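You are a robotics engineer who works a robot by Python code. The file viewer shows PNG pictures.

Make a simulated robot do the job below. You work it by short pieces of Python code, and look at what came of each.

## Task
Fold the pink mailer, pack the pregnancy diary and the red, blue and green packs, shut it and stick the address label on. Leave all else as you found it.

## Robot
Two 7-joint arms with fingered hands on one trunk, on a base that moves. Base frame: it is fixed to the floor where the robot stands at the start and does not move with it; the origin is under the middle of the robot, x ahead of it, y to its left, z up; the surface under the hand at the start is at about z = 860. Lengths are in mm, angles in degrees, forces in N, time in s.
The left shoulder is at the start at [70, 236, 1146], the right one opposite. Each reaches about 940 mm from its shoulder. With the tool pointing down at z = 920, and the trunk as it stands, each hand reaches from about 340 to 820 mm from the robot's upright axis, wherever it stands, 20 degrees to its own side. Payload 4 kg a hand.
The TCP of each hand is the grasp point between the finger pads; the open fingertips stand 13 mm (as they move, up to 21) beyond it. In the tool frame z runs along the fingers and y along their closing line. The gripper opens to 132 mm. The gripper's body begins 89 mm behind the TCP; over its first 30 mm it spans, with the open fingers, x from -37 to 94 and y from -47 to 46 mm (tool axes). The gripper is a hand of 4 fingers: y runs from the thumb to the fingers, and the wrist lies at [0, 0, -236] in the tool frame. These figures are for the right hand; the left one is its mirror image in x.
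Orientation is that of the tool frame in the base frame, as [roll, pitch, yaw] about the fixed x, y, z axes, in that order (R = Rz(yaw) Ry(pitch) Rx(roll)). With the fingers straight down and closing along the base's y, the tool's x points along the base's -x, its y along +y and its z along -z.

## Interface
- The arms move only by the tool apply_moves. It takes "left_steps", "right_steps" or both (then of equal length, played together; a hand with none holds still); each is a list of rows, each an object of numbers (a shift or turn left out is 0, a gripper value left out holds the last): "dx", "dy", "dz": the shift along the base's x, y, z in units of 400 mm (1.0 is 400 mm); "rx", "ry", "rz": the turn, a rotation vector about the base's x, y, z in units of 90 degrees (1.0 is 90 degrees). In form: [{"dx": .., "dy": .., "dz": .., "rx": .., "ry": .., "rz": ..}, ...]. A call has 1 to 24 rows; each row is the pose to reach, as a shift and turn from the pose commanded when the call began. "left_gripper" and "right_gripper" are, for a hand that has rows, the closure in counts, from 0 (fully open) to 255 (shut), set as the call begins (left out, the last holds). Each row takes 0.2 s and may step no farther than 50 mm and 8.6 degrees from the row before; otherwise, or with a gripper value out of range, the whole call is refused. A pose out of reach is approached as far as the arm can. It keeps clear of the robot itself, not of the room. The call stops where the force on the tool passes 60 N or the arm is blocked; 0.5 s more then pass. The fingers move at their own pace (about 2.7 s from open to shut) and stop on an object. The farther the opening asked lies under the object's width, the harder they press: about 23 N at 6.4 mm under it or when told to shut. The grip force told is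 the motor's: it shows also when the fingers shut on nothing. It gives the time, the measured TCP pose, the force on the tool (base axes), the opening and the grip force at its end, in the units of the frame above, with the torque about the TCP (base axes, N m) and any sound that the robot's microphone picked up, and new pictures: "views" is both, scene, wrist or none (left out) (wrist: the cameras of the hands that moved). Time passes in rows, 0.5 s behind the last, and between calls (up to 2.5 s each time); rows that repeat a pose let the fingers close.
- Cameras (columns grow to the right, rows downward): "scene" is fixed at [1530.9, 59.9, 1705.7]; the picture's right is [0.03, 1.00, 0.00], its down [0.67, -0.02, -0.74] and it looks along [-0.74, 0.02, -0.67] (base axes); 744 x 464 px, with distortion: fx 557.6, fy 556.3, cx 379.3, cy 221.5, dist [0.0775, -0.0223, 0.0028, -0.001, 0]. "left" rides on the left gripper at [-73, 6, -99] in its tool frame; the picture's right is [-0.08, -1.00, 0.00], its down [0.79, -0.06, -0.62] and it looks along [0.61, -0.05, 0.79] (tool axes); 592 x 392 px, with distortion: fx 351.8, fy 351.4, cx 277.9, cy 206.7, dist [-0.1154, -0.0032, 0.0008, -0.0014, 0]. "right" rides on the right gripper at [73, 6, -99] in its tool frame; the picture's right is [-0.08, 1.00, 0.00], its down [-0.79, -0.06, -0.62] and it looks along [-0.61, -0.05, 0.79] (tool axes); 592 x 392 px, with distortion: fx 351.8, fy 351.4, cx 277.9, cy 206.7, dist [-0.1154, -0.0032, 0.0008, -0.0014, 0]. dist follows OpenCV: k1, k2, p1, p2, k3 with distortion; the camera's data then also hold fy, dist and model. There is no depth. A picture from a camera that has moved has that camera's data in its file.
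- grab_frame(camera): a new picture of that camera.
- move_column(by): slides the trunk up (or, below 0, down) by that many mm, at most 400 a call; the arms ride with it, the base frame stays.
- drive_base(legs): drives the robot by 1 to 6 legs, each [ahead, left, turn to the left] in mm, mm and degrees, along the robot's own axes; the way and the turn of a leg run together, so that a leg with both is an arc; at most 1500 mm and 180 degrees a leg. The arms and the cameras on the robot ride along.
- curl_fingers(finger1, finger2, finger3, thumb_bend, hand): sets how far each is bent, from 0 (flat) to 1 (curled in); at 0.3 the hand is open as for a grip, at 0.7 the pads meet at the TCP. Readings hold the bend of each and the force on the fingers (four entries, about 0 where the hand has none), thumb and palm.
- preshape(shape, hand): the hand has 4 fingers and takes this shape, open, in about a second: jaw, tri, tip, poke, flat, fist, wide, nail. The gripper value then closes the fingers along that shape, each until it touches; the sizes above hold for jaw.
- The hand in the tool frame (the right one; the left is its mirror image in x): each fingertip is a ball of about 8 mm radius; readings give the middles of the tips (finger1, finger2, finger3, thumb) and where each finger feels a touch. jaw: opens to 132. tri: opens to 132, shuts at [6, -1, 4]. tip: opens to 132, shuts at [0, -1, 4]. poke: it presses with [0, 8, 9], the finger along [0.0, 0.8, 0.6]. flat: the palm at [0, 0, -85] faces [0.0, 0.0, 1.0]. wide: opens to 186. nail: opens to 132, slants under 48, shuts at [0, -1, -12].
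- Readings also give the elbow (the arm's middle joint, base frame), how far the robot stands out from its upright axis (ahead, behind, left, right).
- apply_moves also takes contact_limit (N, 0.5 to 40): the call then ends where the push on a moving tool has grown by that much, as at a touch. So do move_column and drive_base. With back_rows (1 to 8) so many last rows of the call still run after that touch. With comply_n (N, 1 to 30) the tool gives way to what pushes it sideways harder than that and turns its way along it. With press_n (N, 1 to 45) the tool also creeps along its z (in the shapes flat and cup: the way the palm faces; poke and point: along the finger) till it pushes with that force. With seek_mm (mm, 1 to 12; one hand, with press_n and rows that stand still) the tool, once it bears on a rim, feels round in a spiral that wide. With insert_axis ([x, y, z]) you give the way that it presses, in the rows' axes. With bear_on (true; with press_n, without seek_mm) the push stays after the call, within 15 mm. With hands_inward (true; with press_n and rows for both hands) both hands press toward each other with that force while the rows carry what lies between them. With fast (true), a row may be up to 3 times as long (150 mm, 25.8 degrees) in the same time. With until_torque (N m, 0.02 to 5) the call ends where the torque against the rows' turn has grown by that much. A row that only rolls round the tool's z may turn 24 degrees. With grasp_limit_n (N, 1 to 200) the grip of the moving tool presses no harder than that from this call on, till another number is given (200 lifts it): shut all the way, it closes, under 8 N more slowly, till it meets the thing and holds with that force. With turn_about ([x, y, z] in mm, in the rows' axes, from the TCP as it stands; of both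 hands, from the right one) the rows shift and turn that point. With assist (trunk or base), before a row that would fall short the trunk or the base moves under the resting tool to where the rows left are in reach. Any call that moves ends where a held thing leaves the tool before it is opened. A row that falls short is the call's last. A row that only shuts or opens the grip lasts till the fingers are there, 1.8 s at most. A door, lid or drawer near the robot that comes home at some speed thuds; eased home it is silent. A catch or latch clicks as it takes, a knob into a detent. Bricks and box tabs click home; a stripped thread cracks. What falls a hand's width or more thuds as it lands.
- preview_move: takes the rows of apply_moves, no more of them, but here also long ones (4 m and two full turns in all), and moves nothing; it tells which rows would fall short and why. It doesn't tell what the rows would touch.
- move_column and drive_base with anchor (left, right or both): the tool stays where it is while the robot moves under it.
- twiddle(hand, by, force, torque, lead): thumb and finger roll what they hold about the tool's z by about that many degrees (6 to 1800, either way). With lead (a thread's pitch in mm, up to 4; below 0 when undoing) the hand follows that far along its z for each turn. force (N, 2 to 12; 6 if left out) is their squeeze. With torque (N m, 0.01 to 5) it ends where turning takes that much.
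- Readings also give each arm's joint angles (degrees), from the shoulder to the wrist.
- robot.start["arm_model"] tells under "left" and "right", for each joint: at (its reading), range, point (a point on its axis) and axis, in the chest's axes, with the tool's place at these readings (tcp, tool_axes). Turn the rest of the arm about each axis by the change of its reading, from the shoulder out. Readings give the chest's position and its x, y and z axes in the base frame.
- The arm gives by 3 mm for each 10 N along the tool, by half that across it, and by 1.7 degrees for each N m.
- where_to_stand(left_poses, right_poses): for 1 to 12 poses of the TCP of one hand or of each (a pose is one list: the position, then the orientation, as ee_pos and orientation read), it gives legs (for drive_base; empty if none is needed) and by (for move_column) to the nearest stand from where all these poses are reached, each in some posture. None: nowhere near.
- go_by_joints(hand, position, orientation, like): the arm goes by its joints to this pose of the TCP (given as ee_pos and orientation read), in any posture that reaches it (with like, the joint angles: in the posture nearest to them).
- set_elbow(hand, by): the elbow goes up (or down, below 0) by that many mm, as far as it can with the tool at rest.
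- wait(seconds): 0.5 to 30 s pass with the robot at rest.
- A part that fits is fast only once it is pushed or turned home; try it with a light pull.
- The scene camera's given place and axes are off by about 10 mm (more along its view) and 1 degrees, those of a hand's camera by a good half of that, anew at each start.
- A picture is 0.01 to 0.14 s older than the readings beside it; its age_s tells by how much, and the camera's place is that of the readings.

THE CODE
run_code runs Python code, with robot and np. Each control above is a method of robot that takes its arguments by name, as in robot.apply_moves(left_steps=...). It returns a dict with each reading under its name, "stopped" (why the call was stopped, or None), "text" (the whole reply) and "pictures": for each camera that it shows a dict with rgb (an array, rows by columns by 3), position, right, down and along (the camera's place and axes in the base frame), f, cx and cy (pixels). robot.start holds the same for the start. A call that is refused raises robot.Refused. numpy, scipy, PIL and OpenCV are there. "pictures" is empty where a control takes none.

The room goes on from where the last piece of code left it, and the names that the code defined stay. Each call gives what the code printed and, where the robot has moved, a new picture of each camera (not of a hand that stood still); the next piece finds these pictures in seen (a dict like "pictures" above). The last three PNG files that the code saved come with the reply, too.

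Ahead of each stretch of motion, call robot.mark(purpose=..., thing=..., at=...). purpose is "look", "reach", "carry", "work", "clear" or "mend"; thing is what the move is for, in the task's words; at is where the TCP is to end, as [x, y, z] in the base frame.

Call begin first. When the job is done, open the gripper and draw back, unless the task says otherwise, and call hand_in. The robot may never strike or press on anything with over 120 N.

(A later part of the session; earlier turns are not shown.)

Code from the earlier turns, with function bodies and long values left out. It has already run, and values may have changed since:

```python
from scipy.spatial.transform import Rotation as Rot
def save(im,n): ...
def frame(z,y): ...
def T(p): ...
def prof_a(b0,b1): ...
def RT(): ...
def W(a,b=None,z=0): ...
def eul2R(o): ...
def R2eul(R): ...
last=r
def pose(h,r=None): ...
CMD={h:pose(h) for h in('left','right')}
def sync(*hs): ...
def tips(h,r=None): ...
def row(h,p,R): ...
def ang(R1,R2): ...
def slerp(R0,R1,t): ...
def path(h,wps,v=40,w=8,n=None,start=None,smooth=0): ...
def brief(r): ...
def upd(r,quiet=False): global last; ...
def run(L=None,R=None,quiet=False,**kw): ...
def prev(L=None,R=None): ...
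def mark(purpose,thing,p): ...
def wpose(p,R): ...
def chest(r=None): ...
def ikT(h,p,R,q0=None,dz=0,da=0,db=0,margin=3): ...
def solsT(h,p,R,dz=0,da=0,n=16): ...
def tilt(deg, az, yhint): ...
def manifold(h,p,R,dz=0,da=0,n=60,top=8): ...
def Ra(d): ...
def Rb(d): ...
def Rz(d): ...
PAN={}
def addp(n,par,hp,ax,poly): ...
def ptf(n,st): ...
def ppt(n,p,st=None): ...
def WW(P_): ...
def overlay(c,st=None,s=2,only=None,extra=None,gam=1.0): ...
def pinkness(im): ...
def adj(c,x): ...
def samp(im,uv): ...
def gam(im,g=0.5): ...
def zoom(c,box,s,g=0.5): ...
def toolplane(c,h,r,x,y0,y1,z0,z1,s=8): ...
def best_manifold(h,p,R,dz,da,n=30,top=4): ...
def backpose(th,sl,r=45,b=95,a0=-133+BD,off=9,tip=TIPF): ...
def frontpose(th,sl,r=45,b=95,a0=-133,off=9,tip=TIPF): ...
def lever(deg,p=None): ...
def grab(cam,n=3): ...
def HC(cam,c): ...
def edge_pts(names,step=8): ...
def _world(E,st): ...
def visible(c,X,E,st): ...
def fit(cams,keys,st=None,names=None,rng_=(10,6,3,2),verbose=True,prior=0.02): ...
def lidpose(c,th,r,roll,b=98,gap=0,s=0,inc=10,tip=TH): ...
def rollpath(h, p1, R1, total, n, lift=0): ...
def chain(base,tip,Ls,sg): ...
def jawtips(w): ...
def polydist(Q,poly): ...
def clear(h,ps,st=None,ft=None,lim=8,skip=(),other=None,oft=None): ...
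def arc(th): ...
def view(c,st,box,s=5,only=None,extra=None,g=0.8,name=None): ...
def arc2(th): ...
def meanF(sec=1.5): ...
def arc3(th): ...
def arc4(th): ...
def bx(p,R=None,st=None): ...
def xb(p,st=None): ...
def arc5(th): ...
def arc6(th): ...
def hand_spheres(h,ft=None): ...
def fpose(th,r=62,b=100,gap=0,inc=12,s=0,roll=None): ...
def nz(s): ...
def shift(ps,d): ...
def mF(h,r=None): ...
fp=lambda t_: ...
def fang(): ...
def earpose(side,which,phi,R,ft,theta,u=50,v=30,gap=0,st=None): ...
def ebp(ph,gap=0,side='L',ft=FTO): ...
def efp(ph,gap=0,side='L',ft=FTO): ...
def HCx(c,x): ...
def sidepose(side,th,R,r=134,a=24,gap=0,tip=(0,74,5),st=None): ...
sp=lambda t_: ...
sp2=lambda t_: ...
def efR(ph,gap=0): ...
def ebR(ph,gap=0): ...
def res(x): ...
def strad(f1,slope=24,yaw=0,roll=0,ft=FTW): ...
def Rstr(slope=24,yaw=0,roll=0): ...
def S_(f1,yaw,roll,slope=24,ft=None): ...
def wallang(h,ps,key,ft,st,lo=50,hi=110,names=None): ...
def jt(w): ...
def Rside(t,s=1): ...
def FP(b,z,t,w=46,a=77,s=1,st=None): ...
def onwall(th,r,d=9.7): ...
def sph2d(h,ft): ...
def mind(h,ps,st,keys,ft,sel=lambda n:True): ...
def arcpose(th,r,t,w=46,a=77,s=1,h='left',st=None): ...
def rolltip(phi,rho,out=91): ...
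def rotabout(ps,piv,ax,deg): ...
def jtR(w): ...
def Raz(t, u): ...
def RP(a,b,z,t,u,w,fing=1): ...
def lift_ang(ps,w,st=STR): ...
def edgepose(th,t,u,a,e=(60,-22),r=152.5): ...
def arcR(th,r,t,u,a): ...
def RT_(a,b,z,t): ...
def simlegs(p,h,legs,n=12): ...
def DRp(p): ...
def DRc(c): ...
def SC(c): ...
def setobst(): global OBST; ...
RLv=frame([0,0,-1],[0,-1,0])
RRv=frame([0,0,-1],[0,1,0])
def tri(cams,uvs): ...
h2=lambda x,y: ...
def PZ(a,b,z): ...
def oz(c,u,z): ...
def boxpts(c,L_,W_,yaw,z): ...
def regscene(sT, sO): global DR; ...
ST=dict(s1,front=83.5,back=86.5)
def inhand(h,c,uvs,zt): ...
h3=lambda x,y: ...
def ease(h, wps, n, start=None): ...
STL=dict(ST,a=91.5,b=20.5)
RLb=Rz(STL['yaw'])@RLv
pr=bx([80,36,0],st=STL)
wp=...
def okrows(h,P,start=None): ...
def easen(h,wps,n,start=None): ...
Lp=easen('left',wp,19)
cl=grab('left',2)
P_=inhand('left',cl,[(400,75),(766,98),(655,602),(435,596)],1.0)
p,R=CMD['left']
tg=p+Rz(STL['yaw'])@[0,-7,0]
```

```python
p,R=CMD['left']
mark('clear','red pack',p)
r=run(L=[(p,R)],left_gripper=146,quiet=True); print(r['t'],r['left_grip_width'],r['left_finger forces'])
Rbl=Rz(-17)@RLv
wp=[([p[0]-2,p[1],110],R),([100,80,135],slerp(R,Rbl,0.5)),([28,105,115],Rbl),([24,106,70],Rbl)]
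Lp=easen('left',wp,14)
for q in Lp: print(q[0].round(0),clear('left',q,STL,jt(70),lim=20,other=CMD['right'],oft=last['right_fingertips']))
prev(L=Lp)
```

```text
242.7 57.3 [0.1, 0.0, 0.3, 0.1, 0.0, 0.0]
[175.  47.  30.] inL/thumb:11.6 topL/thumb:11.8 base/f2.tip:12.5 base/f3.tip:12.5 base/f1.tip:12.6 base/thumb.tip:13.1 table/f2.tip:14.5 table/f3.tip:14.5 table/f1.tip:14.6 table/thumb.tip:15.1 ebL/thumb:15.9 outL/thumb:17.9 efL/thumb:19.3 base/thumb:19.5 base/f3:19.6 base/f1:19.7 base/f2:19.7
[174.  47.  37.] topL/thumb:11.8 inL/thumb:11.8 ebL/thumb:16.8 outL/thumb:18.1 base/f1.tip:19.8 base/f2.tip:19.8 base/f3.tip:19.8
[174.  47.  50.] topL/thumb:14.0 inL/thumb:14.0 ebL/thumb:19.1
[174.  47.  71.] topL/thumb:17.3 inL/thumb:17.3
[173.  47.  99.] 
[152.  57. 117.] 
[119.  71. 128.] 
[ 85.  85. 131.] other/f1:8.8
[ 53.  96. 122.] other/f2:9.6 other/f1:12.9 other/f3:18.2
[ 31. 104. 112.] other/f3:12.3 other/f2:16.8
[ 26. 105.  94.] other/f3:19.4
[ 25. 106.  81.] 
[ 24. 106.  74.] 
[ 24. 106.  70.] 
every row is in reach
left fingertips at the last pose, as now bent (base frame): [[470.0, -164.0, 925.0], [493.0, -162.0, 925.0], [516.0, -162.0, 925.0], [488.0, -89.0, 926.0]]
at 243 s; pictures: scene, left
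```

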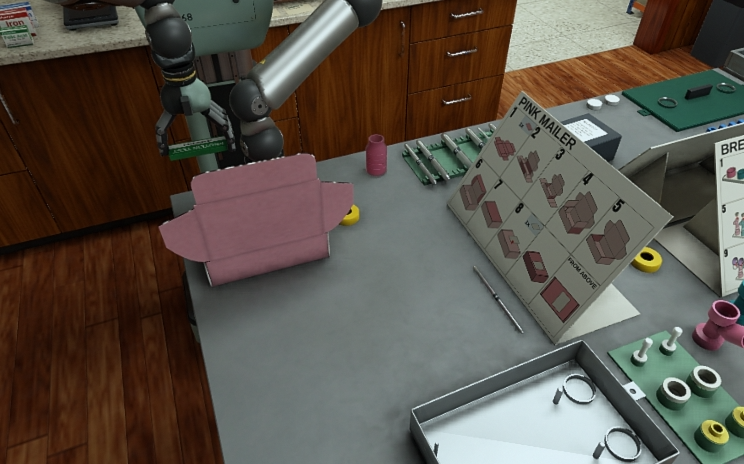

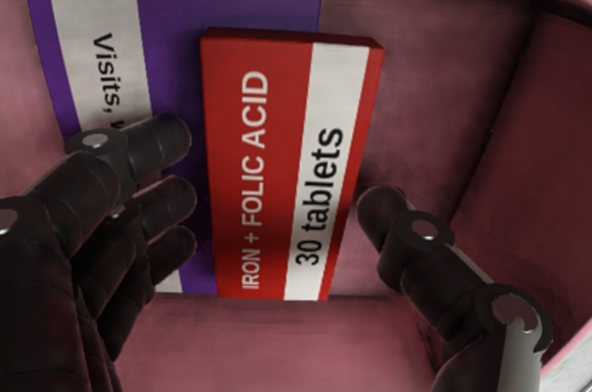

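```python
wp=[([p[0]-2,p[1],112],R),([112,108,130],slerp(R,Rbl,0.5)),([36,122,110],Rbl),([22,108,62],Rbl)]
Lp=easen('left',wp,14)
print([clear('left',q,STL,jt(76),lim=14,other=CMD['right'],oft=last['right_fingertips']) for q in Lp])
mark('reach','blue pack',[22,104,15])
r=run(L=Lp,left_gripper=int(255*(1-76/132)))
cl=grab('left',2)
save(overlay(cl,STL,s=2,gam=0.8),'l.png')
```

```text
['inL/thumb:10.5 topL/thumb:10.6 base/f3.tip:12.6 base/f1.tip:12.7 base/f2.tip:12.7 base/thumb.tip:13.3', 'topL/thumb:11.0 inL/thumb:11.0', 'topL/thumb:13.1 inL/thumb:13.1', '', '', '', '', '', '', '', '', '', '', '']
t=245.9 stopped: None {'right_touch': [[21.0, 57.6, 4.9], [-0.1, 58.7, 6.6], [-18.9, 59.5, 5.4], [0.5, -59.8, 3.5]], "left joints allow a turn about the tool's z of": [260.0, -90.0]}
  L p [ 20.2 109.6  62.4] z [0.0, -0.0, -1.0] y [-0.29, -0.96, -0.0] F [ 0.3  1.1 -0.4] w 74.7 g 0.1 ff [0.1, 0.0, 0.0, 0.0, 0.0, 0.1] q [105, 21, -115, 123, -66, 1, 85]
  R p [ -4.4 -57.4 170. ] z [-0.0, -0.0, -1.0] y [0.09, 1.0, -0.0] F [ 0.1 -0.6  0. ] w 115.0 g 12.6 ff [2.8, 4.2, 3.2, 0.1, 9.9, 0.0] q [121, 26, -110, 131, -68, 17, 105]
at 246 s; pictures: scene, left, l.png
```

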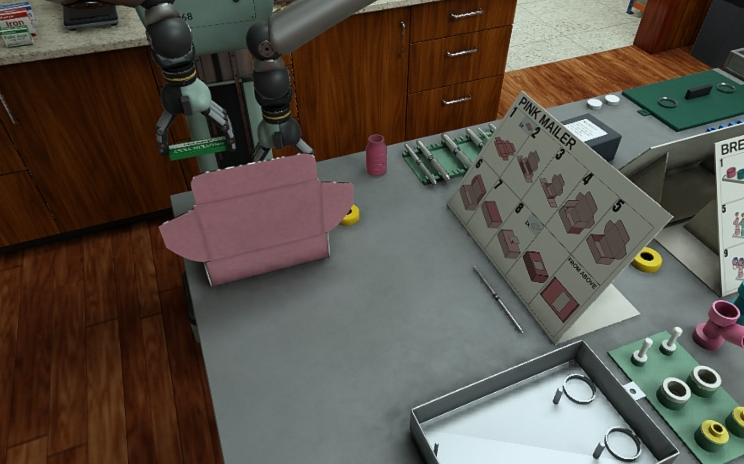

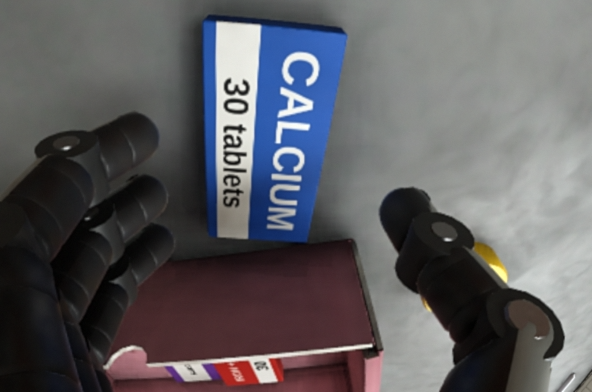

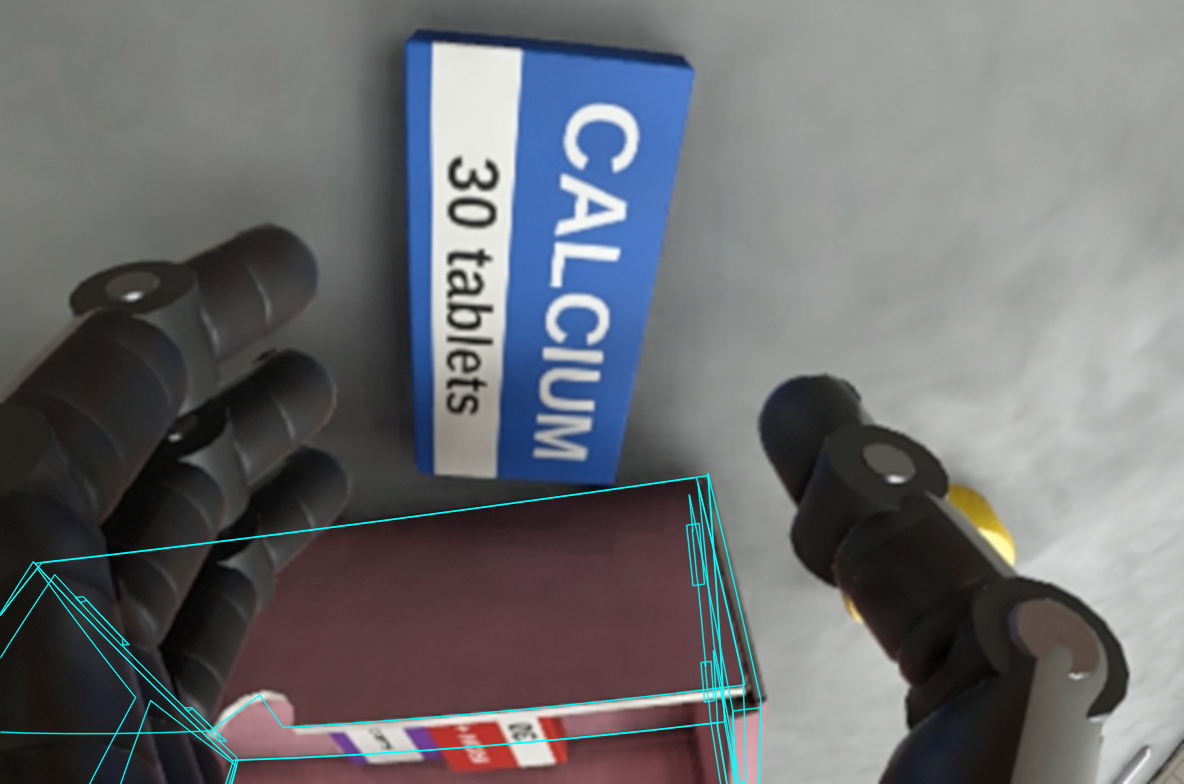

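```python
top=[(406,41),(694,69),(614,484),(417,471)]
for z in (13,15,17):
    Q=np.array([oz(cl,u,z) for u in top]); print(z,Q.mean(0).round(1),[round(float(np.linalg.norm(Q[i]-Q[(i+1)%4])),1) for i in range(4)], np.degrees(np.arctan2(*(Q[2]+Q[3]-Q[0]-Q[1])[1::-1])).round(1))
print([oz(cl,u,1) for u in [(417,30),(684,55)]], [oz(cl,u,15) for u in top])
```

```text
13 [ 23.1 106.   13. ] [54.5, 109.5, 54.8, 109.7] -19.1
15 [ 22.  106.4  15. ] [53.9, 107.9, 54.2, 108.1] -19.1
17 [ 21.  106.8  17. ] [53.0, 106.4, 53.4, 106.5] -19.1
[array([-37.6,  98.3,   1. ]), array([-20.1, 149.7,   1. ])] [array([-37.8,  98.6,  15. ]), array([-20.2, 149.5,  15. ]), array([ 81.8, 114.4,  15. ]), array([64.3, 63.1, 15. ])]
at 246 s; pictures: none, as the robot has not moved
```

```python
Rbl=Rz(-19.1)@RLv
off=pose('left')[0]-CMD['left'][0]; print(off)
Lp=ease('left',[([22+0.7,105.4-0.7,15.0],Rbl)],5)
mark('reach','blue pack',[22,105,15])
r=run(L=Lp)
if not r['stopped']:
    r=run(L=[CMD['left']],left_gripper=255,grasp_limit_n=12)
```

```text
[-1.8  1.6  0.4]
t=247.2 stopped: None {'right_touch': [[20.8, 57.8, 4.6], [0.2, 58.9, 6.8], [-19.2, 58.3, 5.8], [0.1, -60.3, 2.7]], "left joints allow a turn about the tool's z of": [260.0, -90.0]}
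  L p [ 21.5 103.5  13.9] z [0.01, 0.0, -1.0] y [-0.32, -0.95, -0.0] F [-0.8  0.2 -0.7] w 74.7 g 0.1 ff [0.1, 0.0, 0.0, 0.0, 0.1, 0.0] q [100, 19, -119, 119, -63, -4, 81]
  R p [ -4.4 -57.6 170.1] z [-0.0, -0.0, -1.0] y [0.09, 1.0, -0.0] F [ 0.2  0.6 -1. ] w 115.0 g 11.4 ff [2.8, 4.1, 3.0, 0.0, 9.9, 0.0] q [121, 26, -110, 131, -68, 17, 105]
t=249.5 stopped: None {'left_mean force': [0.09, -0.38, 0.6], 'left_touch': [[-24.2, 27.7, 6.1], [-1.3, 28.2, 6.9], [22.7, 26.8, 5.5], [-0.2, -28.0, 3.5]], 'right_mean force': [0.12, -0.19, -0.07], 'right_touch': [[21.0, 58.4, 4.4], [0.0, 58.5, 6.3], [-18.6, 59.5, 4.6], [-0.5, -59.8, 3.3]], "left joints allow a turn about the tool's z of": [260.0, -90.0]}
  L p [ 21.5 103.7  13.6] z [0.0, -0.0, -1.0] y [-0.32, -0.95, 0.0] F [0.4 0.5 1. ] w 49.6 g 11.9 ff [4.3, 4.3, 4.4, 0.0, 11.6, 0.0] q [100, 19, -119, 119, -63, -4, 81]
  R p [ -4.5 -57.5 170. ] z [-0.0, -0.0, -1.0] y [0.09, 1.0, -0.0] F [ 0.3 -0.6 -0.5] w 114.9 g 12.4 ff [3.1, 4.2, 2.8, 0.0, 10.0, 0.0] q [121, 26, -110, 131, -68, 17, 105]
at 249 s; pictures: scene, left
```

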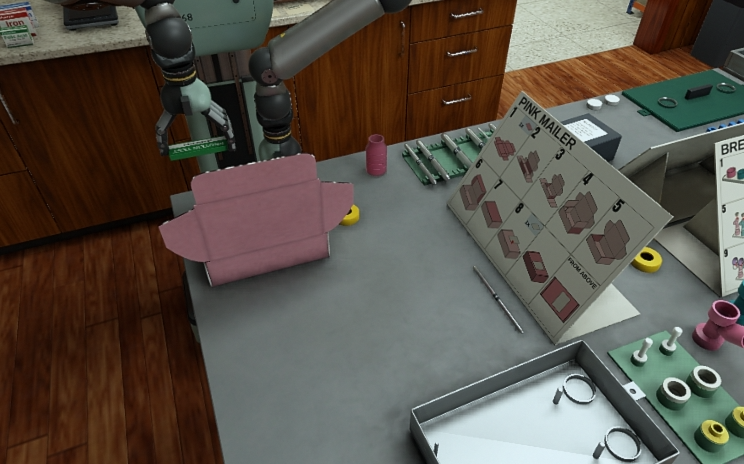

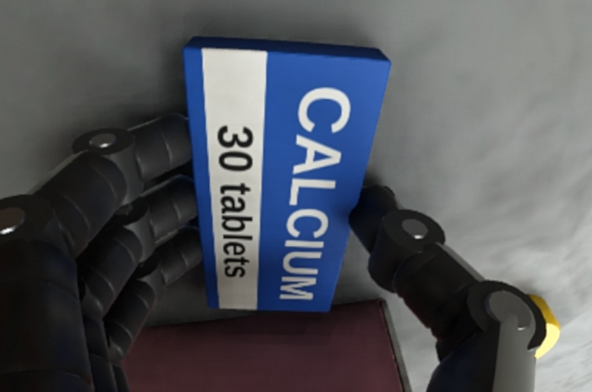

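```python
cl=grab('left',1)
P_=inhand('left',cl,[(368,96),(781,120),(657,622),(415,616)],-1.4); print(P_,P_.mean(0))
cx_,cy_=P_.mean(0)[:2]
pb=bx([78-cx_,-38+cy_,0],st=STL); print(pb)
p,R=CMD['left']
wp=[([p[0]-4,p[1]+3,70],R),([40,112,118],slerp(R,RLb,0.3)),([125,70,132],slerp(R,RLb,0.8)),([pb[0]-2,pb[1]+6,118],RLb),([pb[0],pb[1],37],RLb)]
Lp=easen('left',wp,18)
for q in Lp:
    C_=q[0]+np.c_[P_[:,:2],np.full(4,13.)]@q[1].T
    print(q[0].round(0),'pack a',xb(C_,STL)[:,0].round(0).max(),xb(C_,STL)[:,0].round(0).min(),'zb',C_[:,2].min().round(0),clear('left',q,STL,jt(52),lim=20,other=CMD['right'],oft=last['right_fingertips']))
print(clear('left',([pb[0],pb[1],24],RLb),STL,jt(60),lim=14))
prev(L=Lp)
```

```text
[[-53.8  23.8  -1.4]
 [-54.  -28.9  -1.4]
 [ 53.3 -28.3  -1.4]
 [ 54.3  25.   -1.4]] [-0.  -2.1 -1.4]
[167.6 -23.2   0. ]
[ 22. 105.  18.] pack a -14.0 -131.0 zb 5.0 table/f1.tip:3.1 table/f2.tip:3.1 table/f3.tip:3.1 table/thumb.tip:3.2 table/thumb:8.7 table/f1:9.5 table/f2:9.5 table/f3:9.5
[ 22. 105.  25.] pack a -14.0 -132.0 zb 12.0 table/f1.tip:9.4 table/f2.tip:9.4 table/f3.tip:9.4 table/thumb.tip:9.5 table/thumb:15.1 table/f1:15.8 table/f2:15.8 table/f3:15.8
[ 21. 106.  34.] pack a -15.0 -132.0 zb 21.0 table/f1.tip:18.9 table/f2.tip:18.9 table/f3.tip:18.9 table/thumb.tip:19.0
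[ 20. 107.  48.] pack a -16.0 -133.0 zb 35.0 
[ 21. 108.  70.] pack a -15.0 -133.0 zb 57.0 
[ 30. 110.  95.] pack a -7.0 -124.0 zb 82.0 
[ 47. 108. 117.] pack a 9.0 -106.0 zb 104.0 
[ 80.  92. 125.] pack a 42.0 -71.0 zb 112.0 other/f1:16.0
[113.  75. 130.] pack a 75.0 -36.0 zb 117.0 
[136.  47. 128.] pack a 97.0 -12.0 zb 115.0 
[152.  13. 123.] pack a 114.0 6.0 zb 110.0 other/cam:13.6
[163. -12. 115.] pack a 127.0 19.0 zb 102.0 
[166. -19.  92.] pack a 131.0 22.0 zb 79.0 
[167. -21.  70.] pack a 131.0 23.0 zb 57.0 topR/f1:19.0 topR/f2:19.0 topR/f3:19.0 inR/f1:19.0 inR/f2:19.0 inR/f3:19.0
[167. -22.  56.] pack a 132.0 24.0 zb 43.0 topR/f1:14.8 topR/f2:14.8 topR/f3:14.8 inR/f1:14.8 inR/f2:14.8 inR/f3:14.8 efR/f1:18.4 ebR/f3:18.4
[167. -23.  47.] pack a 132.0 24.0 zb 34.0 topR/f1:12.0 topR/f2:12.0 topR/f3:12.0 inR/f1:12.0 inR/f2:12.0 inR/f3:12.0 efR/f1:15.4 ebR/f3:15.4 ebR/f2:18.2 outR/f1:18.2 outR/f2:18.2 outR/f3:18.2 efR/f2:19.2
[168. -23.  40.] pack a 132.0 24.0 zb 27.0 topR/f1:9.7 topR/f2:9.7 topR/f3:9.7 inR/f1:9.7 inR/f2:9.7 inR/f3:9.7 efR/f1:13.8 ebR/f3:13.8 outR/f1:15.8 outR/f2:15.8 outR/f3:15.8 ebR/f2:16.1 efR/f2:17.3
[168. -23.  37.] pack a 132.0 24.0 zb 24.0 topR/f1:8.9 topR/f2:8.9 topR/f3:8.9 inR/f1:8.9 inR/f2:8.9 inR/f3:8.9 efR/f1:12.6 ebR/f3:12.6 outR/f1:15.1 outR/f2:15.1 outR/f3:15.1 ebR/f2:15.2 efR/f2:16.8 base/f1.tip:19.9 base/f2.tip:19.9 base/f3.tip:19.9 base/thumb.tip:20.0
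base/f1.tip:6.9 base/f2.tip:6.9 base/f3.tip:6.9 base/thumb.tip:7.0 inR/f1:7.0 inR/f2:7.0 inR/f3:7.0 table/f1.tip:8.9 table/f2.tip:8.9 table/f3.tip:8.9 table/thumb.tip:9.0 topR/f1:9.4 topR/f2:9.4 topR/f3:9.4 efR/f1:9.8 ebR/f3:9.8 ebR/f2:10.8 efR/f2:12.8 base/thumb:12.9 outR/f1:13.3 outR/f2:13.3 outR/f3:13.3 base/f1:13.6 base/f2:13.6 base/f3:13.6
every row is in reach
left fingertips at the last pose, as now bent (base frame): [[660.0, -234.0, 892.0], [682.0, -227.0, 892.0], [703.0, -219.0, 892.0], [660.0, -163.0, 894.0]]
at 249 s; pictures: scene
```

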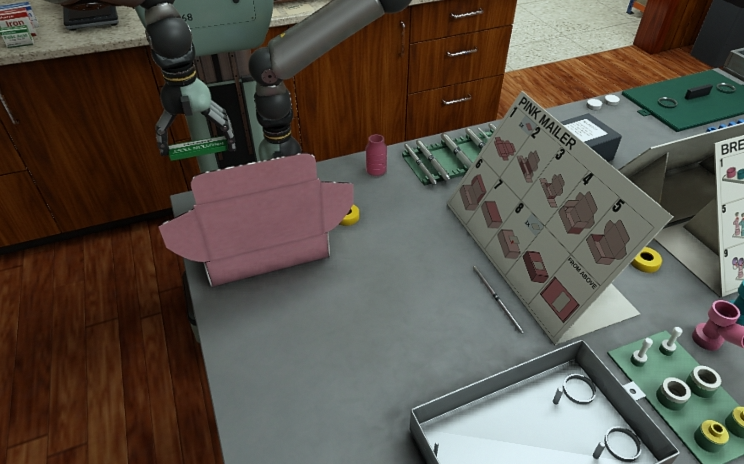

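```python
mark('carry','blue pack',[pb[0],pb[1],24])
r=run(L=Lp)
cl=grab('left',2)
save(overlay(cl,STL,s=2,gam=0.8),'l.png')
```

```text
t=253.4 stopped: None {'left_touch': [[-22.7, 27.0, 4.8], [0.9, 27.4, 4.8], [23.1, 27.5, 4.9], [-0.2, -28.3, 2.5]], 'right_touch': [[20.5, 57.6, 5.3], [0.2, 59.3, 5.7], [-19.4, 59.0, 5.1], [0.3, -59.5, 2.6]], "left joints allow a turn about the tool's z of": [270.0, -100.0]}
  L p [165.6 -24.1  36.5] z [0.0, 0.0, -1.0] y [-0.05, -1.0, -0.0] F [-0.8 -0.7  0.4] w 49.5 g 12.0 ff [3.8, 4.0, 4.2, 0.0, 11.9, 0.0] q [99, -4, -118, 73, -65, 16, 79]
  R p [ -4.5 -58.2 169.9] z [-0.0, -0.0, -1.0] y [0.09, 1.0, -0.0] F [-0.2  0.7 -0.4] w 114.9 g 11.5 ff [3.1, 4.2, 2.8, 0.1, 9.9, 0.1] q [121, 26, -110, 131, -68, 17, 106]
at 253 s; pictures: scene, left, l.png
```

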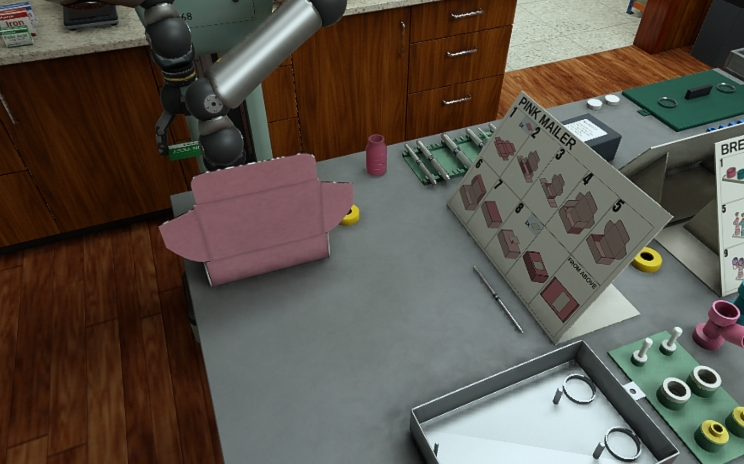

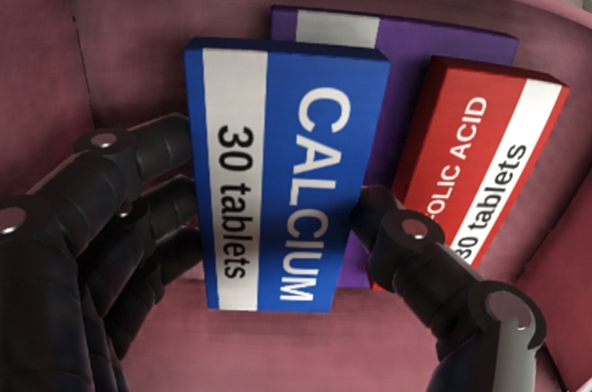

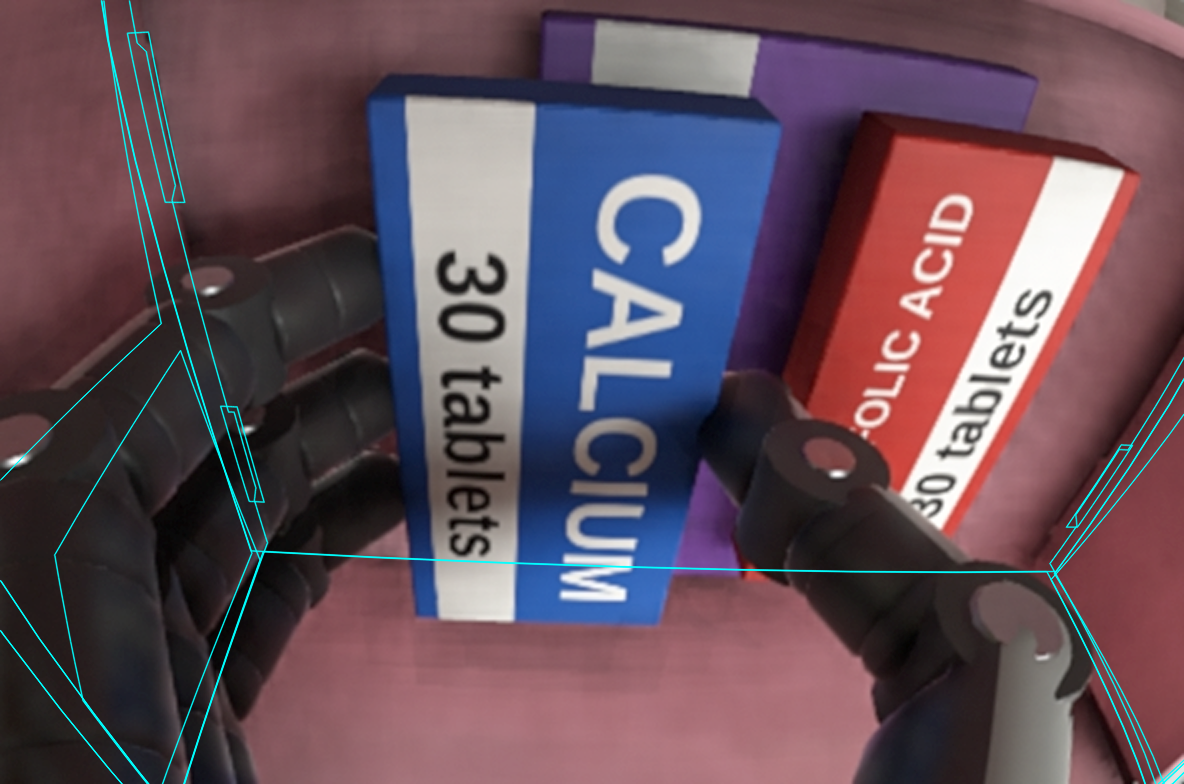

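```python
for u,z in [((543,16),10.5),((541,78),10.5),((1037,78),10.5),((895,134),24),((1139,176),24),((864,113),10.5),((786,372),10.5)]: print(u,xb(oz(cl,u,z),STL).round(1))
P_=inhand('left',cl,[(368,98),(781,125),(659,624),(416,616)],-1.4)
p,R=pose('left'); print(np.array([xb(p+R@q,STL) for q in P_]).round(1)); print(xb(tips('left'),STL).round(1))
```

```text
(543, 16) [ 16.1 -44.9  10.5]
(541, 78) [ 25.5 -44.8  10.5]
(1037, 78) [16.4 39.1 10.5]
(895, 134) [26.1  9.2 24. ]
(1139, 176) [26.5 56.1 24. ]
(864, 113) [26.6  9.4 10.5]
(786, 372) [80.   8.9 10.5]
[[ 22.9 -66.2  37.8]
 [ 23.1 -13.6  38. ]
 [130.  -13.6  38. ]
 [130.3 -67.   37.8]]
[[ 53.5 -74.4  31.4]
 [ 76.2 -73.5  31.3]
 [ 99.1 -74.5  31.4]
 [ 75.6  -7.1  34.4]]
at 253 s; pictures: none, as the robot has not moved
```

```python
p,R=CMD['left']
tg=p+Rz(STL['yaw'])@[0,1.0,0]
mark('carry','blue pack',[tg[0],tg[1],24])
r=run(L=[([tg[0],tg[1],29],R),([tg[0],tg[1],25.5],R),([tg[0],tg[1],23],R)],contact_limit=3)
print(pose('left')[0])
if pose('left')[0][2]<26:
    mark('clear','blue pack',CMD['left'][0])
    r=run(L=[CMD['left']],left_gripper=int(255*(1-61/132)))
```

```text
t=254.9 stopped: stopped in row 3 (left hand): the force on the tool changed by as much as was asked; the commanded pose now lies on the row's line, as far along as the tool got {'left_touch': [[-22.3, 27.0, 5.2], [-0.5, 26.5, 5.3], [23.7, 27.3, 5.1], [0.5, -28.3, 2.7]], 'right_touch': [[21.2, 57.9, 5.2], [0.3, 59.2, 6.5], [-19.6, 58.7, 5.4], [0.2, -59.1, 3.1]], "left joints allow a turn about the tool's z of": [270.0, -100.0], 'stopped in row 3 (left hand)': "the force on the tool changed by as much as was asked; the commanded pose now lies on the row's line, as far along as the tool got"}
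  L p [166.7 -22.2  26.7] z [0.0, 0.0, -1.0] y [-0.05, -1.0, -0.0] F [-0.3  0.2  0.3] w 49.5 g 12.3 ff [4.0, 3.9, 4.2, 0.0, 12.1, 0.1] q [98, -4, -118, 73, -65, 15, 79]
  R p [ -4.5 -58.1 169.8] z [-0.0, -0.0, -1.0] y [0.09, 1.0, -0.0] F [ 0.4 -0.7  0.7] w 114.9 g 11.8 ff [3.2, 4.3, 2.7, 0.0, 9.9, 0.0] q [121, 26, -110, 131, -68, 17, 105]
[166.7 -22.2  26.7]
at 255 s; pictures: scene, left
```

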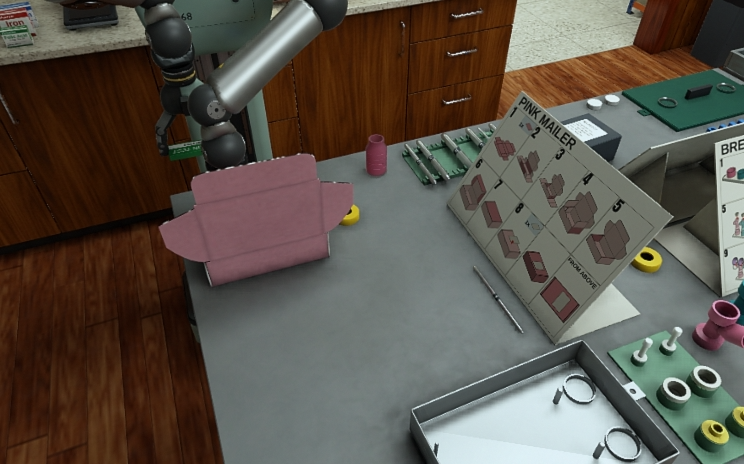

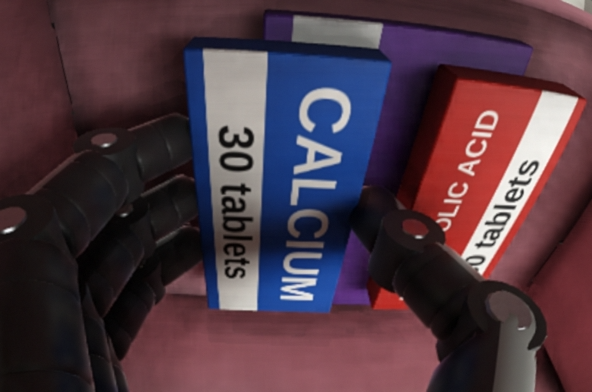

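```python
mark('clear','blue pack',CMD['left'][0])
r=run(L=[CMD['left']],left_gripper=int(255*(1-61/132)))
print({k:(v[:3],np.round(v[3],1).tolist()) for k,v in PAN.items() if k in('lid','tuck','dfL','dfR','back','front')})
```

```text
t=256.0 stopped: None {'left_mean force': [0.01, -0.28, 0.28], 'right_mean force': [-0.02, -0.17, -0.45], 'right_touch': [[20.8, 57.3, 5.5], [0.6, 58.5, 7.0], [-18.6, 58.9, 5.0], [-1.0, -60.5, 3.4]], "left joints allow a turn about the tool's z of": [270.0, -100.0]}
  L p [167.1 -22.1  26.7] z [0.0, 0.0, -1.0] y [-0.05, -1.0, -0.0] F [-0.7 -0.2 -0.5] w 60.4 g 0.0 ff [0.1, 0.0, 0.0, 0.0, 0.2, 0.0] q [98, -4, -118, 73, -65, 15, 79]
  R p [ -4.4 -58.1 169.9] z [-0.0, -0.0, -1.0] y [0.09, 1.0, -0.0] F [0.5 0.9 0.7] w 114.9 g 12.3 ff [3.2, 4.2, 2.8, 0.0, 9.9, 0.1] q [121, 26, -110, 131, -68, 17, 106]
{'front': (('base', array([0., 0., 0.]), array([0., 1., 0.])), [[0.0, 117.0, 0.0], [-74.0, 117.0, 0.0], [-74.0, 10.0, 0.0], [-64.0, 0.0, 0.0], [-74.0, -10.0, 0.0], [-74.0, -117.0, 0.0], [0.0, -117.0, 0.0]]), 'back': (('base', array([153.5,   0. ,   0. ]), array([ 0., -1.,  0.])), [[153.5, 117.0, 0.0], [227.5, 117.0, 0.0], [227.5, -117.0, 0.0], [153.5, -117.0, 0.0]]), 'lid': (('back', array([227.5,   0. ,   0. ]), array([ 0., -1.,  0.])), [[227.5, 110.0, 0.0], [377.0, 110.0, 0.0], [377.0, -110.0, 0.0], [227.5, -110.0, 0.0]]), 'tuck': (('lid', array([377.,   0.,   0.]), array([ 0., -1.,  0.])), [[377.0, 105.0, 0.0], [425.0, 105.0, 0.0], [439.0, 99.0, 0.0], [444.5, 85.0, 0.0], [444.5, -85.0, 0.0], [439.0, -99.0, 0.0], [425.0, -105.0, 0.0], [377.0, -105.0, 0.0]]), 'dfL': (('lid', array([  0., 110.,   0.]), array([1., 0., 0.])), [[229.0, 110.0, 0.0], [234.0, 127.0, 0.0], [246.0, 143.0, 0.0], [268.0, 161.0, 0.0], [293.0, 174.0, 0.0], [348.0, 174.0, 0.0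], [370.0, 110.0, 0.0]]), 'dfR': (('lid', array([   0., -110.,    0.]), array([-1.,  0.,  0.])), [[229.0, -110.0, 0.0], [234.0, -127.0, 0.0], [246.0, -143.0, 0.0], [268.0, -161.0, 0.0], [293.0, -174.0, 0.0], [348.0, -174.0, 0.0], [370.0, -110.0, 0.0]])}
at 256 s; pictures: scene, left
```

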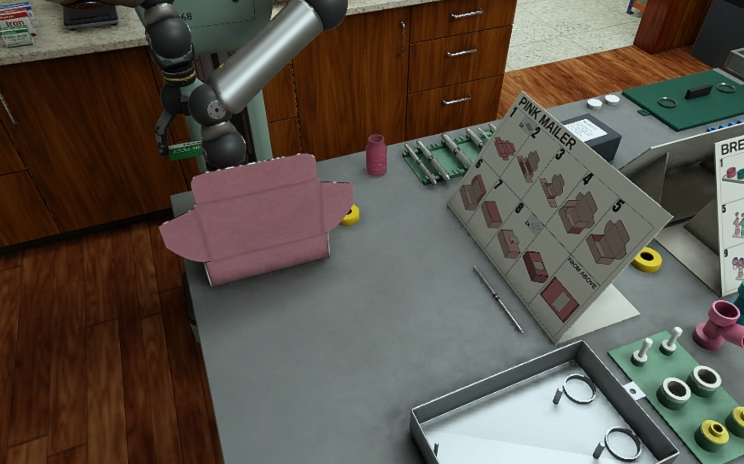

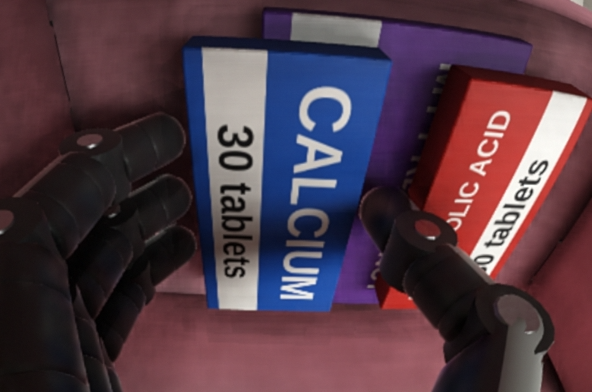

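```python
cl=grab('left',2)
for u,z in [((528,22),10.5),((1062,90),10.5),((904,131),10.5),((950,160),24),((368,98),25),((781,124),25)]: print(u,xb(oz(cl,u,z),STL).round(1))
def flap_pose(h,st,th,lid,r=108,d=46,p=40,mis=0,dp=0):
    n='dfL' if h=='left' else 'dfR'; s=1 if h=='left' else -1
    s2=dict(st); s2[n]=th; s2['lid']=lid
    R_,t=ptf(n,s2); P=t+R_@np.array([227.5+r,s*(110+d),0])
    pp=np.radians(p+dp); z=-np.cos(pp)*s*R_[:,1]-np.sin(pp)*R_[:,0]; R=frame(z,-R_[:,2])
    R=Rot.from_rotvec(-s*R_[:,0]*np.radians(mis)).as_matrix()@R
    return (P-R@np.array([0,-1,4.]),R)
def stf(st,th,lid,tuck=0):
    s2=dict(st); s2.update(dfL=th,dfR=th,lid=lid,tuck=tuck); return s2
l0=ST['lid']
for p_ in (30,45):
  for h,st in(('left',STL),('right',ST)):
    q=None
    for th,lid,mis,dp in [(0,l0,0,0),(50,l0,5,0),(100,l0,15,0),(100,20,15,5),(100,43.5,15,12)]:
        ps=flap_pose(h,st,th,lid,p=p_,mis=mis,dp=dp); q,ep,er,pts=ikT(h,*ps,q0=q)
        print(p_,h,th,round(lid),ps[0].round(0),'z',ps[1][:,2].round(2),'q',np.round(q).astype(int),round(ep,1),round(er,1),'elb',pts[3].round(0),clear(h,ps,stf(st,th,lid),jt(2),lim=12,skip=('dfL','dfR')))
print([(j['range']) for j in robot.start['arm_model']['left']['joints']] if 'joints' in robot.start['arm_model']['left'] else robot.start['arm_model']['left'].keys())
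```

```text
(528, 22) [ 17.1 -43.   10.5]
(1062, 90) [17.6 40.9 10.5]
(904, 131) [27.8 15.9 10.5]
(950, 160) [27.7 17.1 24. ]
(368, 98) [ 25. -63.  25.]
(781, 124) [25.1 -8.9 25. ]
30 left 0 -2 [268. 172. 186.] z [-0.1 -0.9 -0.5] q [ 81  41 -79  60 -69  49 121] 0.0 0.0 elb [ -5. 472. 378.] 
30 left 50 -2 [230. 157. 189.] z [ 0.5 -0.6 -0.6] q [ 34  48 -24 116 -62 -17 169] 0.1 0.0 elb [-124.  525.  235.] 
30 left 100 -2 [216. 118. 191.] z [ 0.8 -0.1 -0.6] q [ 19  -5  -6 125 -79 -93 169] 0.1 0.0 elb [-154.  245.  101.] 
30 left 100 20 [176. 120. 168.] z [ 0.9 -0.1 -0.3] q [ 100   28 -144  132   53  -86  169] 12.1 3.4 elb [ 26. 414. 450.] 
30 left 100 44 [146. 121. 130.] z [ 1.  -0.1 -0. ] q [  98   21 -144  126   54  -90  169] 65.0 18.2 elb [ 41. 372. 441.] 
30 right 0 -2 [ 254. -151.  186.] z [-0.   0.9 -0.5] q [ 89  43 -98  63 -53  59 130] 0.0 0.0 elb [ -56. -414.  408.] 
30 right 50 -2 [ 217. -133.  189.] z [ 0.6  0.6 -0.6] q [ 37  54 -29 115 -57 -12 169] 0.1 0.0 elb [-183. -465.  259.] 
30 right 100 -2 [208. -93. 191.] z [ 0.8  0.  -0.6] q [ 18  -7   0 126 -80 -91 163] 0.1 0.0 elb [-181. -152.   99.] 
30 right 100 20 [168. -91. 168.] z [ 0.9  0.  -0.3] q [ 101   34 -144  133   50  -82  169] 12.1 3.5 elb [ -32. -379.  447.] 
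30 right 100 44 [138. -90. 130.] z [ 1.  0. -0.] q [  99   28 -144  128   51  -84  169] 65.2 18.6 elb [ -13. -349.  439.] 
45 left 0 -2 [268. 171. 187.] z [-0.1 -0.7 -0.7] q [ 91  38 -89  63 -72  42 125] 0.1 0.0 elb [  8. 455. 422.] 
45 left 50 -2 [230. 156. 190.] z [ 0.4 -0.5 -0.8] q [ 45  40 -25 105 -81 -18 169] 20.1 4.8 elb [-71. 487. 246.] 
45 left 100 -2 [217. 118. 191.] z [ 0.6 -0.1 -0.8] q [  21  -20    1  121  -53 -109  131] 0.0 0.0 elb [-154.  159.  124.] 
45 left 100 20 [177. 120. 169.] z [ 0.8 -0.1 -0.6] q [ 20  24 -31 134 -44 -89 169] 0.1 0.0 elb [-153.  403.  123.] 
45 left 100 44 [146. 121. 131.] z [ 0.9 -0.1 -0.3] q [  97   25 -144  131   53  -90  169] 28.4 8.0 elb [ 35. 395. 433.] 
45 right 0 -2 [ 255. -151.  187.] z [-0.   0.7 -0.7] q [  99   38 -107   65  -59   52  131] 0.0 0.0 elb [ -42. -393.  452.] 
45 right 50 -2 [ 218. -133.  190.] z [ 0.5  0.5 -0.8] q [ 47  43 -27 104 -81 -15 169] 15.9 3.8 elb [-121. -424.  257.] 
45 right 100 -2 [208. -93. 191.] z [ 0.6  0.  -0.8] q [  21  -19    3  122  -49 -108  125] 0.0 0.0 elb [-167.  -80.  122.] 
45 right 100 20 [168. -91. 169.] z [ 0.8  0.  -0.6] q [ 15  18 -20 134 -56 -87 169] 0.1 0.0 elb [-210. -291.  103.] 
45 right 100 44 [138. -90. 131.] z [ 1.   0.  -0.3] q [  98   31 -144  133   50  -85  169] 28.7 8.2 elb [ -21. -364.  431.] 
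dict_keys(['at', 'range', 'point', 'axis', 'slides', 'tcp', 'tool_axes'])
at 256 s; pictures: none, as the robot has not moved
```

```python
print(robot.start['arm_model']['left']['range'])
def flap_pose(h,st,th,lid,r=108,d=46,p=40,mis=0,dp=0):
    n='dfL' if h=='left' else 'dfR'; s=1 if h=='left' else -1
    s2=dict(st); s2[n]=th; s2['lid']=lid
    R_,t=ptf(n,s2); P=t+R_@np.array([227.5+r,s*(110+d),0])
    pp=np.radians(p+dp); z=-np.cos(pp)*s*R_[:,1]-np.sin(pp)*R_[:,0]; R=frame(z,R_[:,2])
    R=Rot.from_rotvec(-s*R_[:,0]*np.radians(mis)).as_matrix()@R
    return (P-R@np.array([0,-1,4.]),R)
for dz in (0,100):
 for p_ in (35,50):
  for h,st in(('left',STL),('right',ST)):
    q=None
    for th,lid,mis,dp in [(0,l0,0,0),(50,l0,10,0),(100,l0,22,0),(100,20,22,5),(100,43.5,22,12)]:
        ps=flap_pose(h,st,th,lid,p=p_,mis=mis,dp=dp); q,ep,er,pts=ikT(h,*ps,q0=q,dz=dz)
        print(dz,p_,h[0],th,round(lid),ps[0].round(0),'z',ps[1][:,2].round(2),'q',np.round(q).astype(int),round(ep,1),round(er,1),'elb',pts[3].round(0),clear(h,ps,stf(st,th,lid),jt(2),lim=12,skip=('dfL','dfR')))
```

```text
[[-66.0, 170.0], [-23.0, 147.0], [-147.0, 147.0], [2.0, 144.0], [-84.0, 84.0], [-115.0, 115.0], [-172.0, 172.0]]
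0 35 l 0 -2 [266. 172. 186.] z [-0.1 -0.8 -0.6] q [ 104   43 -126   75  -18   59  -21] 0.1 0.0 elb [-15. 485. 466.] 
0 35 l 50 -2 [229. 156. 190.] z [ 0.4 -0.7 -0.6] q [ 107   61 -118  115  -23    1    7] 0.0 0.0 elb [-91. 563. 461.] 
0 35 l 100 -2 [216. 117. 191.] z [ 0.7 -0.2 -0.7] q [ 110   36 -114  126  -56  -42   71] 0.0 0.0 elb [ -3. 451. 507.] 
0 35 l 100 20 [176. 118. 169.] z [ 0.9 -0.2 -0.4] q [  98   33 -117  134  -59  -77   76] 0.1 0.0 elb [ 17. 435. 446.] 
0 35 l 100 44 [146. 120. 130.] z [ 1.  -0.2 -0.1] q [  86   24 -129  129  -57 -109   81] 0.0 0.0 elb [ 36. 385. 378.] 
0 35 r 0 -2 [ 253. -151.  186.] z [-0.   0.8 -0.6] q [ 102   43 -122   71  -26   61  -28] 0.1 0.0 elb [ -62. -417.  457.] 
0 35 r 50 -2 [ 216. -132.  190.] z [ 0.5  0.6 -0.6] q [ 101   64 -110  114  -27    4    3] 0.0 0.0 elb [-158. -494.  440.] 
0 35 r 100 -2 [208. -91. 191.] z [ 0.8  0.1 -0.7] q [ 105   42 -108  127  -57  -42   64] 0.0 0.0 elb [ -62. -413.  476.] 
0 35 r 100 20 [168. -90. 169.] z [ 0.9  0.1 -0.4] q [ 116   28 -143  136  -23  -74   62] 0.1 0.0 elb [ -34. -348.  534.] 
0 35 r 100 44 [137. -88. 130.] z [ 1.   0.1 -0.1] q [  97   18 -144  130  -43 -107   82] 0.1 0.0 elb [  11. -292.  433.] 
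0 50 l 0 -2 [266. 171. 187.] z [-0.1 -0.6 -0.8] q [ 112   35 -130   75  -32   54  -25] 0.0 0.0 elb [ -3. 450. 510.] 
0 50 l 50 -2 [229. 155. 191.] z [ 0.3 -0.5 -0.8] q [ 114   51 -119  109  -39    8   15] 0.0 0.0 elb [-55. 521. 503.] 
0 50 l 100 -2 [217. 116. 192.] z [ 0.5 -0.2 -0.8] q [ 116   32 -115  118  -59  -18   71] 0.0 0.0 elb [ -4. 429. 541.] 
0 50 l 100 20 [177. 118. 169.] z [ 0.8 -0.2 -0.6] q [ 113   27 -121  132  -64  -49   88] 0.2 0.0 elb [ 14. 402. 527.] 
0 50 l 100 44 [146. 119. 131.] z [ 0.9 -0.1 -0.4] q [ 65  37 -91 133 -73 -93  63] 0.0 0.0 elb [-18. 454. 294.] 
0 50 r 0 -2 [ 253. -150.  187.] z [-0.   0.7 -0.8] q [ 110   36 -126   71  -40   56  -33] 0.0 0.0 elb [ -46. -385.  498.] 
0 50 r 50 -2 [ 217. -131.  191.] z [ 0.4  0.5 -0.8] q [ 109   54 -111  108  -44    9   10] 0.0 0.0 elb [-114. -460.  478.] 
0 50 r 100 -2 [209. -91. 192.] z [ 0.6  0.1 -0.8] q [ 111   37 -108  117  -63  -19   66] 0.0 0.0 elb [ -52. -387.  512.] 
0 50 r 100 20 [168. -89. 169.] z [ 0.8  0.1 -0.6] q [ 107   36 -115  133  -64  -51   78] 0.1 0.0 elb [ -41. -381.  491.] 
0 50 r 100 44 [138. -88. 131.] z [ 0.9  0.1 -0.4] q [  78   37 -106  135  -70  -90   72] 0.1 0.0 elb [ -45. -389.  349.] 
100 35 l 0 -2 [266. 172. 186.] z [-0.1 -0.8 -0.6] q [  93   39 -129   68   -7   57  -22] 0.2 0.0 elb [  2. 465. 514.] 
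100 35 l 50 -2 [229. 156. 190.] z [ 0.4 -0.7 -0.6] q [  96   57 -124  109  -10   -2   -1] 0.0 0.0 elb [-69. 548. 522.] 
100 35 l 100 -2 [216. 117. 191.] z [ 0.7 -0.2 -0.7] q [  92   39 -114  121  -39  -54   51] 0.0 0.0 elb [  3. 464. 513.] 
100 35 l 100 20 [176. 118. 169.] z [ 0.9 -0.2 -0.4] q [  99    4 -144  122  -72  -81  123] 0.7 0.2 elb [ 52. 270. 547.] 
100 35 l 100 44 [146. 120. 130.] z [ 1.  -0.2 -0.1] q [  78   13 -139  112  -60 -112   96] 0.1 0.0 elb [ 37. 325. 421.] 
100 35 r 0 -2 [ 253. -151.  186.] z [-0.   0.8 -0.6] q [  91   39 -124   64  -16   60  -29] 0.0 0.0 elb [ -45. -400.  505.] 
100 35 r 50 -2 [ 216. -132.  190.] z [ 0.5  0.6 -0.6] q [  89   60 -114  108  -16    1   -5] 0.0 0.0 elb [-140. -485.  501.] 
100 35 r 100 -2 [208. -91. 191.] z [ 0.8  0.1 -0.7] q [  86   45 -108  121  -37  -53   42] 0.0 0.0 elb [ -67. -424.  489.] 
100 35 r 100 20 [168. -90. 169.] z [ 0.9  0.1 -0.4] q [  80   33 -144  122   73  -66  -37] 0.0 0.0 elb [ -39. -377.  439.] 
100 35 r 100 44 [137. -88. 130.] z [ 1.   0.1 -0.1] q [  31   38 -102  110   79  -28  -73] 0.0 0.0 elb [-189. -385.  262.] 
100 50 l 0 -2 [266. 171. 187.] z [-0.1 -0.6 -0.8] q [ 102   33 -134   71  -22   51  -25] 0.0 0.0 elb [ 15. 437. 559.] 
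100 50 l 50 -2 [229. 155. 191.] z [ 0.3 -0.5 -0.8] q [ 104   48 -124  106  -28    2    9] 0.0 0.0 elb [-35. 511. 562.] 
100 50 l 100 -2 [217. 116. 192.] z [ 0.5 -0.2 -0.8] q [ 103   31 -118  114  -51  -30   65] 0.0 0.0 elb [ 19. 424. 574.] 
100 50 l 100 20 [177. 118. 169.] z [ 0.8 -0.2 -0.6] q [  97   29 -125  125  -46  -63   68] 0.1 0.0 elb [ 27. 414. 537.] 
100 50 l 100 44 [146. 119. 131.] z [ 0.9 -0.1 -0.4] q [  91   15 -143  122  -33  -92   73] 0.0 0.0 elb [ 49. 334. 496.] 
100 50 r 0 -2 [ 253. -150.  187.] z [-0.   0.7 -0.8] q [ 100   34 -129   68  -31   52  -34] 0.1 0.0 elb [ -30. -377.  547.] 
100 50 r 50 -2 [ 217. -131.  191.] z [ 0.4  0.5 -0.8] q [  98   52 -115  104  -34    3    4] 0.0 0.0 elb [ -99. -455.  536.] 
100 50 r 100 -2 [209. -91. 192.] z [ 0.6  0.1 -0.8] q [  98   37 -111  114  -55  -31   59] 0.0 0.0 elb [ -37. -387.  545.] 
100 50 r 100 20 [168. -89. 169.] z [ 0.8  0.1 -0.6] q [  92   39 -121  126  -36  -63   50] 0.1 0.0 elb [ -43. -398.  510.] 
100 50 r 100 44 [138. -88. 131.] z [ 0.9  0.1 -0.4] q [  92   14 -144  122  -46  -91   87] 0.1 0.0 elb [  17. -270.  501.]
at 256 s; pictures: none, as the robot has not moved
```

```python
def back(ps,d): return ps[0]-ps[1][:,2]*d,ps[1]
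PF=55
gL=flap_pose('left',STL,0,l0,p=PF); preL=back(gL,55); print(preL[0],gL[0])
p,R=CMD['left']
wpL=[([p[0]-1,p[1],105],R),([165,70,160],slerp(R,preL[1],0.35)),([185,190,225],slerp(R,preL[1],0.8)),preL]
Lp=easen('left',wpL,22); print(len(Lp))
RRb=Rz(ST['yaw'])@RRv
pg=bx([78+2,-3,0],st=ST); print(pg)
pR,RR_=CMD['right']
Rp=[CMD['right']]*6+ease('right',[([70,-40,160],slerp(pR*0+0 if False else RR_,RRb,0.5)),([pg[0]-8,pg[1]-3,128],RRb),([pg[0],pg[1],52],RRb)],len(Lp)-6)
print(okrows('right',Rp))
for a_,b_ in zip(Lp,Rp):
    print(a_[0].round(0),clear('left',a_,STL,jt(60),lim=18,other=b_,oft=last['right_fingertips']),'|',b_[0].round(0),clear('right',b_,ST,None,lim=18))
prev(L=Lp,R=Rp)
```

```text
[272.3 202.1 232.1] [266.5 170.8 187.2]
24
[172.2   9.    0. ]
True
[167. -22.  31.] inR/f1:7.7 inR/f2:7.7 inR/f3:7.7 topR/f1:7.9 topR/f2:7.9 topR/f3:7.9 efR/f1:10.6 ebR/f3:10.7 ebR/f2:13.6 base/f1.tip:14.0 base/f2.tip:14.0 base/f3.tip:14.0 outR/f1:14.0 outR/f2:14.0 outR/f3:14.0 efR/f2:14.1 base/thumb.tip:14.4 table/f1.tip:16.0 table/f2.tip:16.0 table/f3.tip:16.0 table/thumb.tip:16.4 | [ -5. -59. 170.] 
[167. -22.  36.] topR/f1:7.8 topR/f2:7.8 topR/f3:7.8 inR/f1:7.8 inR/f2:7.8 inR/f3:7.8 efR/f1:11.4 ebR/f3:11.6 ebR/f2:13.9 outR/f1:14.1 outR/f2:14.1 outR/f3:14.1 efR/f2:15.0 | [ -5. -59. 170.] 
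[167. -22.  43.] topR/f1:9.6 topR/f2:9.6 topR/f3:9.6 inR/f1:9.6 inR/f2:9.6 inR/f3:9.6 efR/f1:12.8 ebR/f3:12.8 outR/f2:15.4 outR/f3:15.4 outR/f1:15.5 ebR/f2:15.7 efR/f2:16.0 | [ -5. -59. 170.] 
[166. -22.  54.] topR/f1:11.7 topR/f2:11.7 topR/f3:11.7 inR/f1:11.7 inR/f2:11.7 inR/f3:11.7 efR/f1:14.9 ebR/f3:15.0 outR/f1:17.6 outR/f2:17.6 outR/f3:17.6 ebR/f2:17.8 efR/f2:17.9 | [ -5. -59. 170.] 
[166. -22.  70.] topR/f3:14.2 inR/f3:14.2 topR/f1:14.3 topR/f2:14.3 inR/f1:14.3 inR/f2:14.3 efR/f1:17.8 | [ -5. -59. 170.] 
[166. -21.  89.]  | [ -5. -59. 170.] 
[166. -15. 107.]  | [ -3. -58. 170.] 
[166.   0. 118.] other/cam:17.3 | [  2. -57. 169.] 
[165.  20. 130.]  | [  8. -55. 168.] 
[165.  41. 143.]  | [ 18. -53. 167.] 
[165.  64. 157.]  | [ 32. -49. 165.] 
[168.  88. 170.]  | [ 50. -45. 163.] 
[172. 111. 182.]  | [ 71. -39. 159.] 
[176. 134. 195.]  | [ 94. -28. 152.] 
[179. 156. 207.]  | [117. -17. 144.] 
[183. 176. 217.]  | [139.  -6. 136.] 
[194. 188. 224.]  | [160.   4. 127.] 
[213. 194. 227.]  | [166.   7. 109.] 
[232. 197. 229.] dfL/thumb.tip:16.3 | [168.   8.  90.] 
[247. 199. 230.]  | [170.   8.  75.] 
[257. 200. 231.]  | [171.   9.  65.] 
[264. 201. 231.]  | [172.   9.  59.] 
[268. 202. 232.]  | [172.   9.  54.] 
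[272. 202. 232.]  | [172.   9.  52.] 
every row is in reach
left fingertips at the last pose, as now bent (base frame): [[646.0, 55.0, 1077.0], [653.0, 38.0, 1091.0], [660.0, 21.0, 1104.0], [727.0, 63.0, 1083.0]]
right fingertips at the last pose, as now bent (base frame): [[622.0, -108.0, 906.0], [643.0, -99.0, 906.0], [666.0, -93.0, 906.0], [685.0, -225.0, 908.0]]
at 256 s; pictures: scene
```

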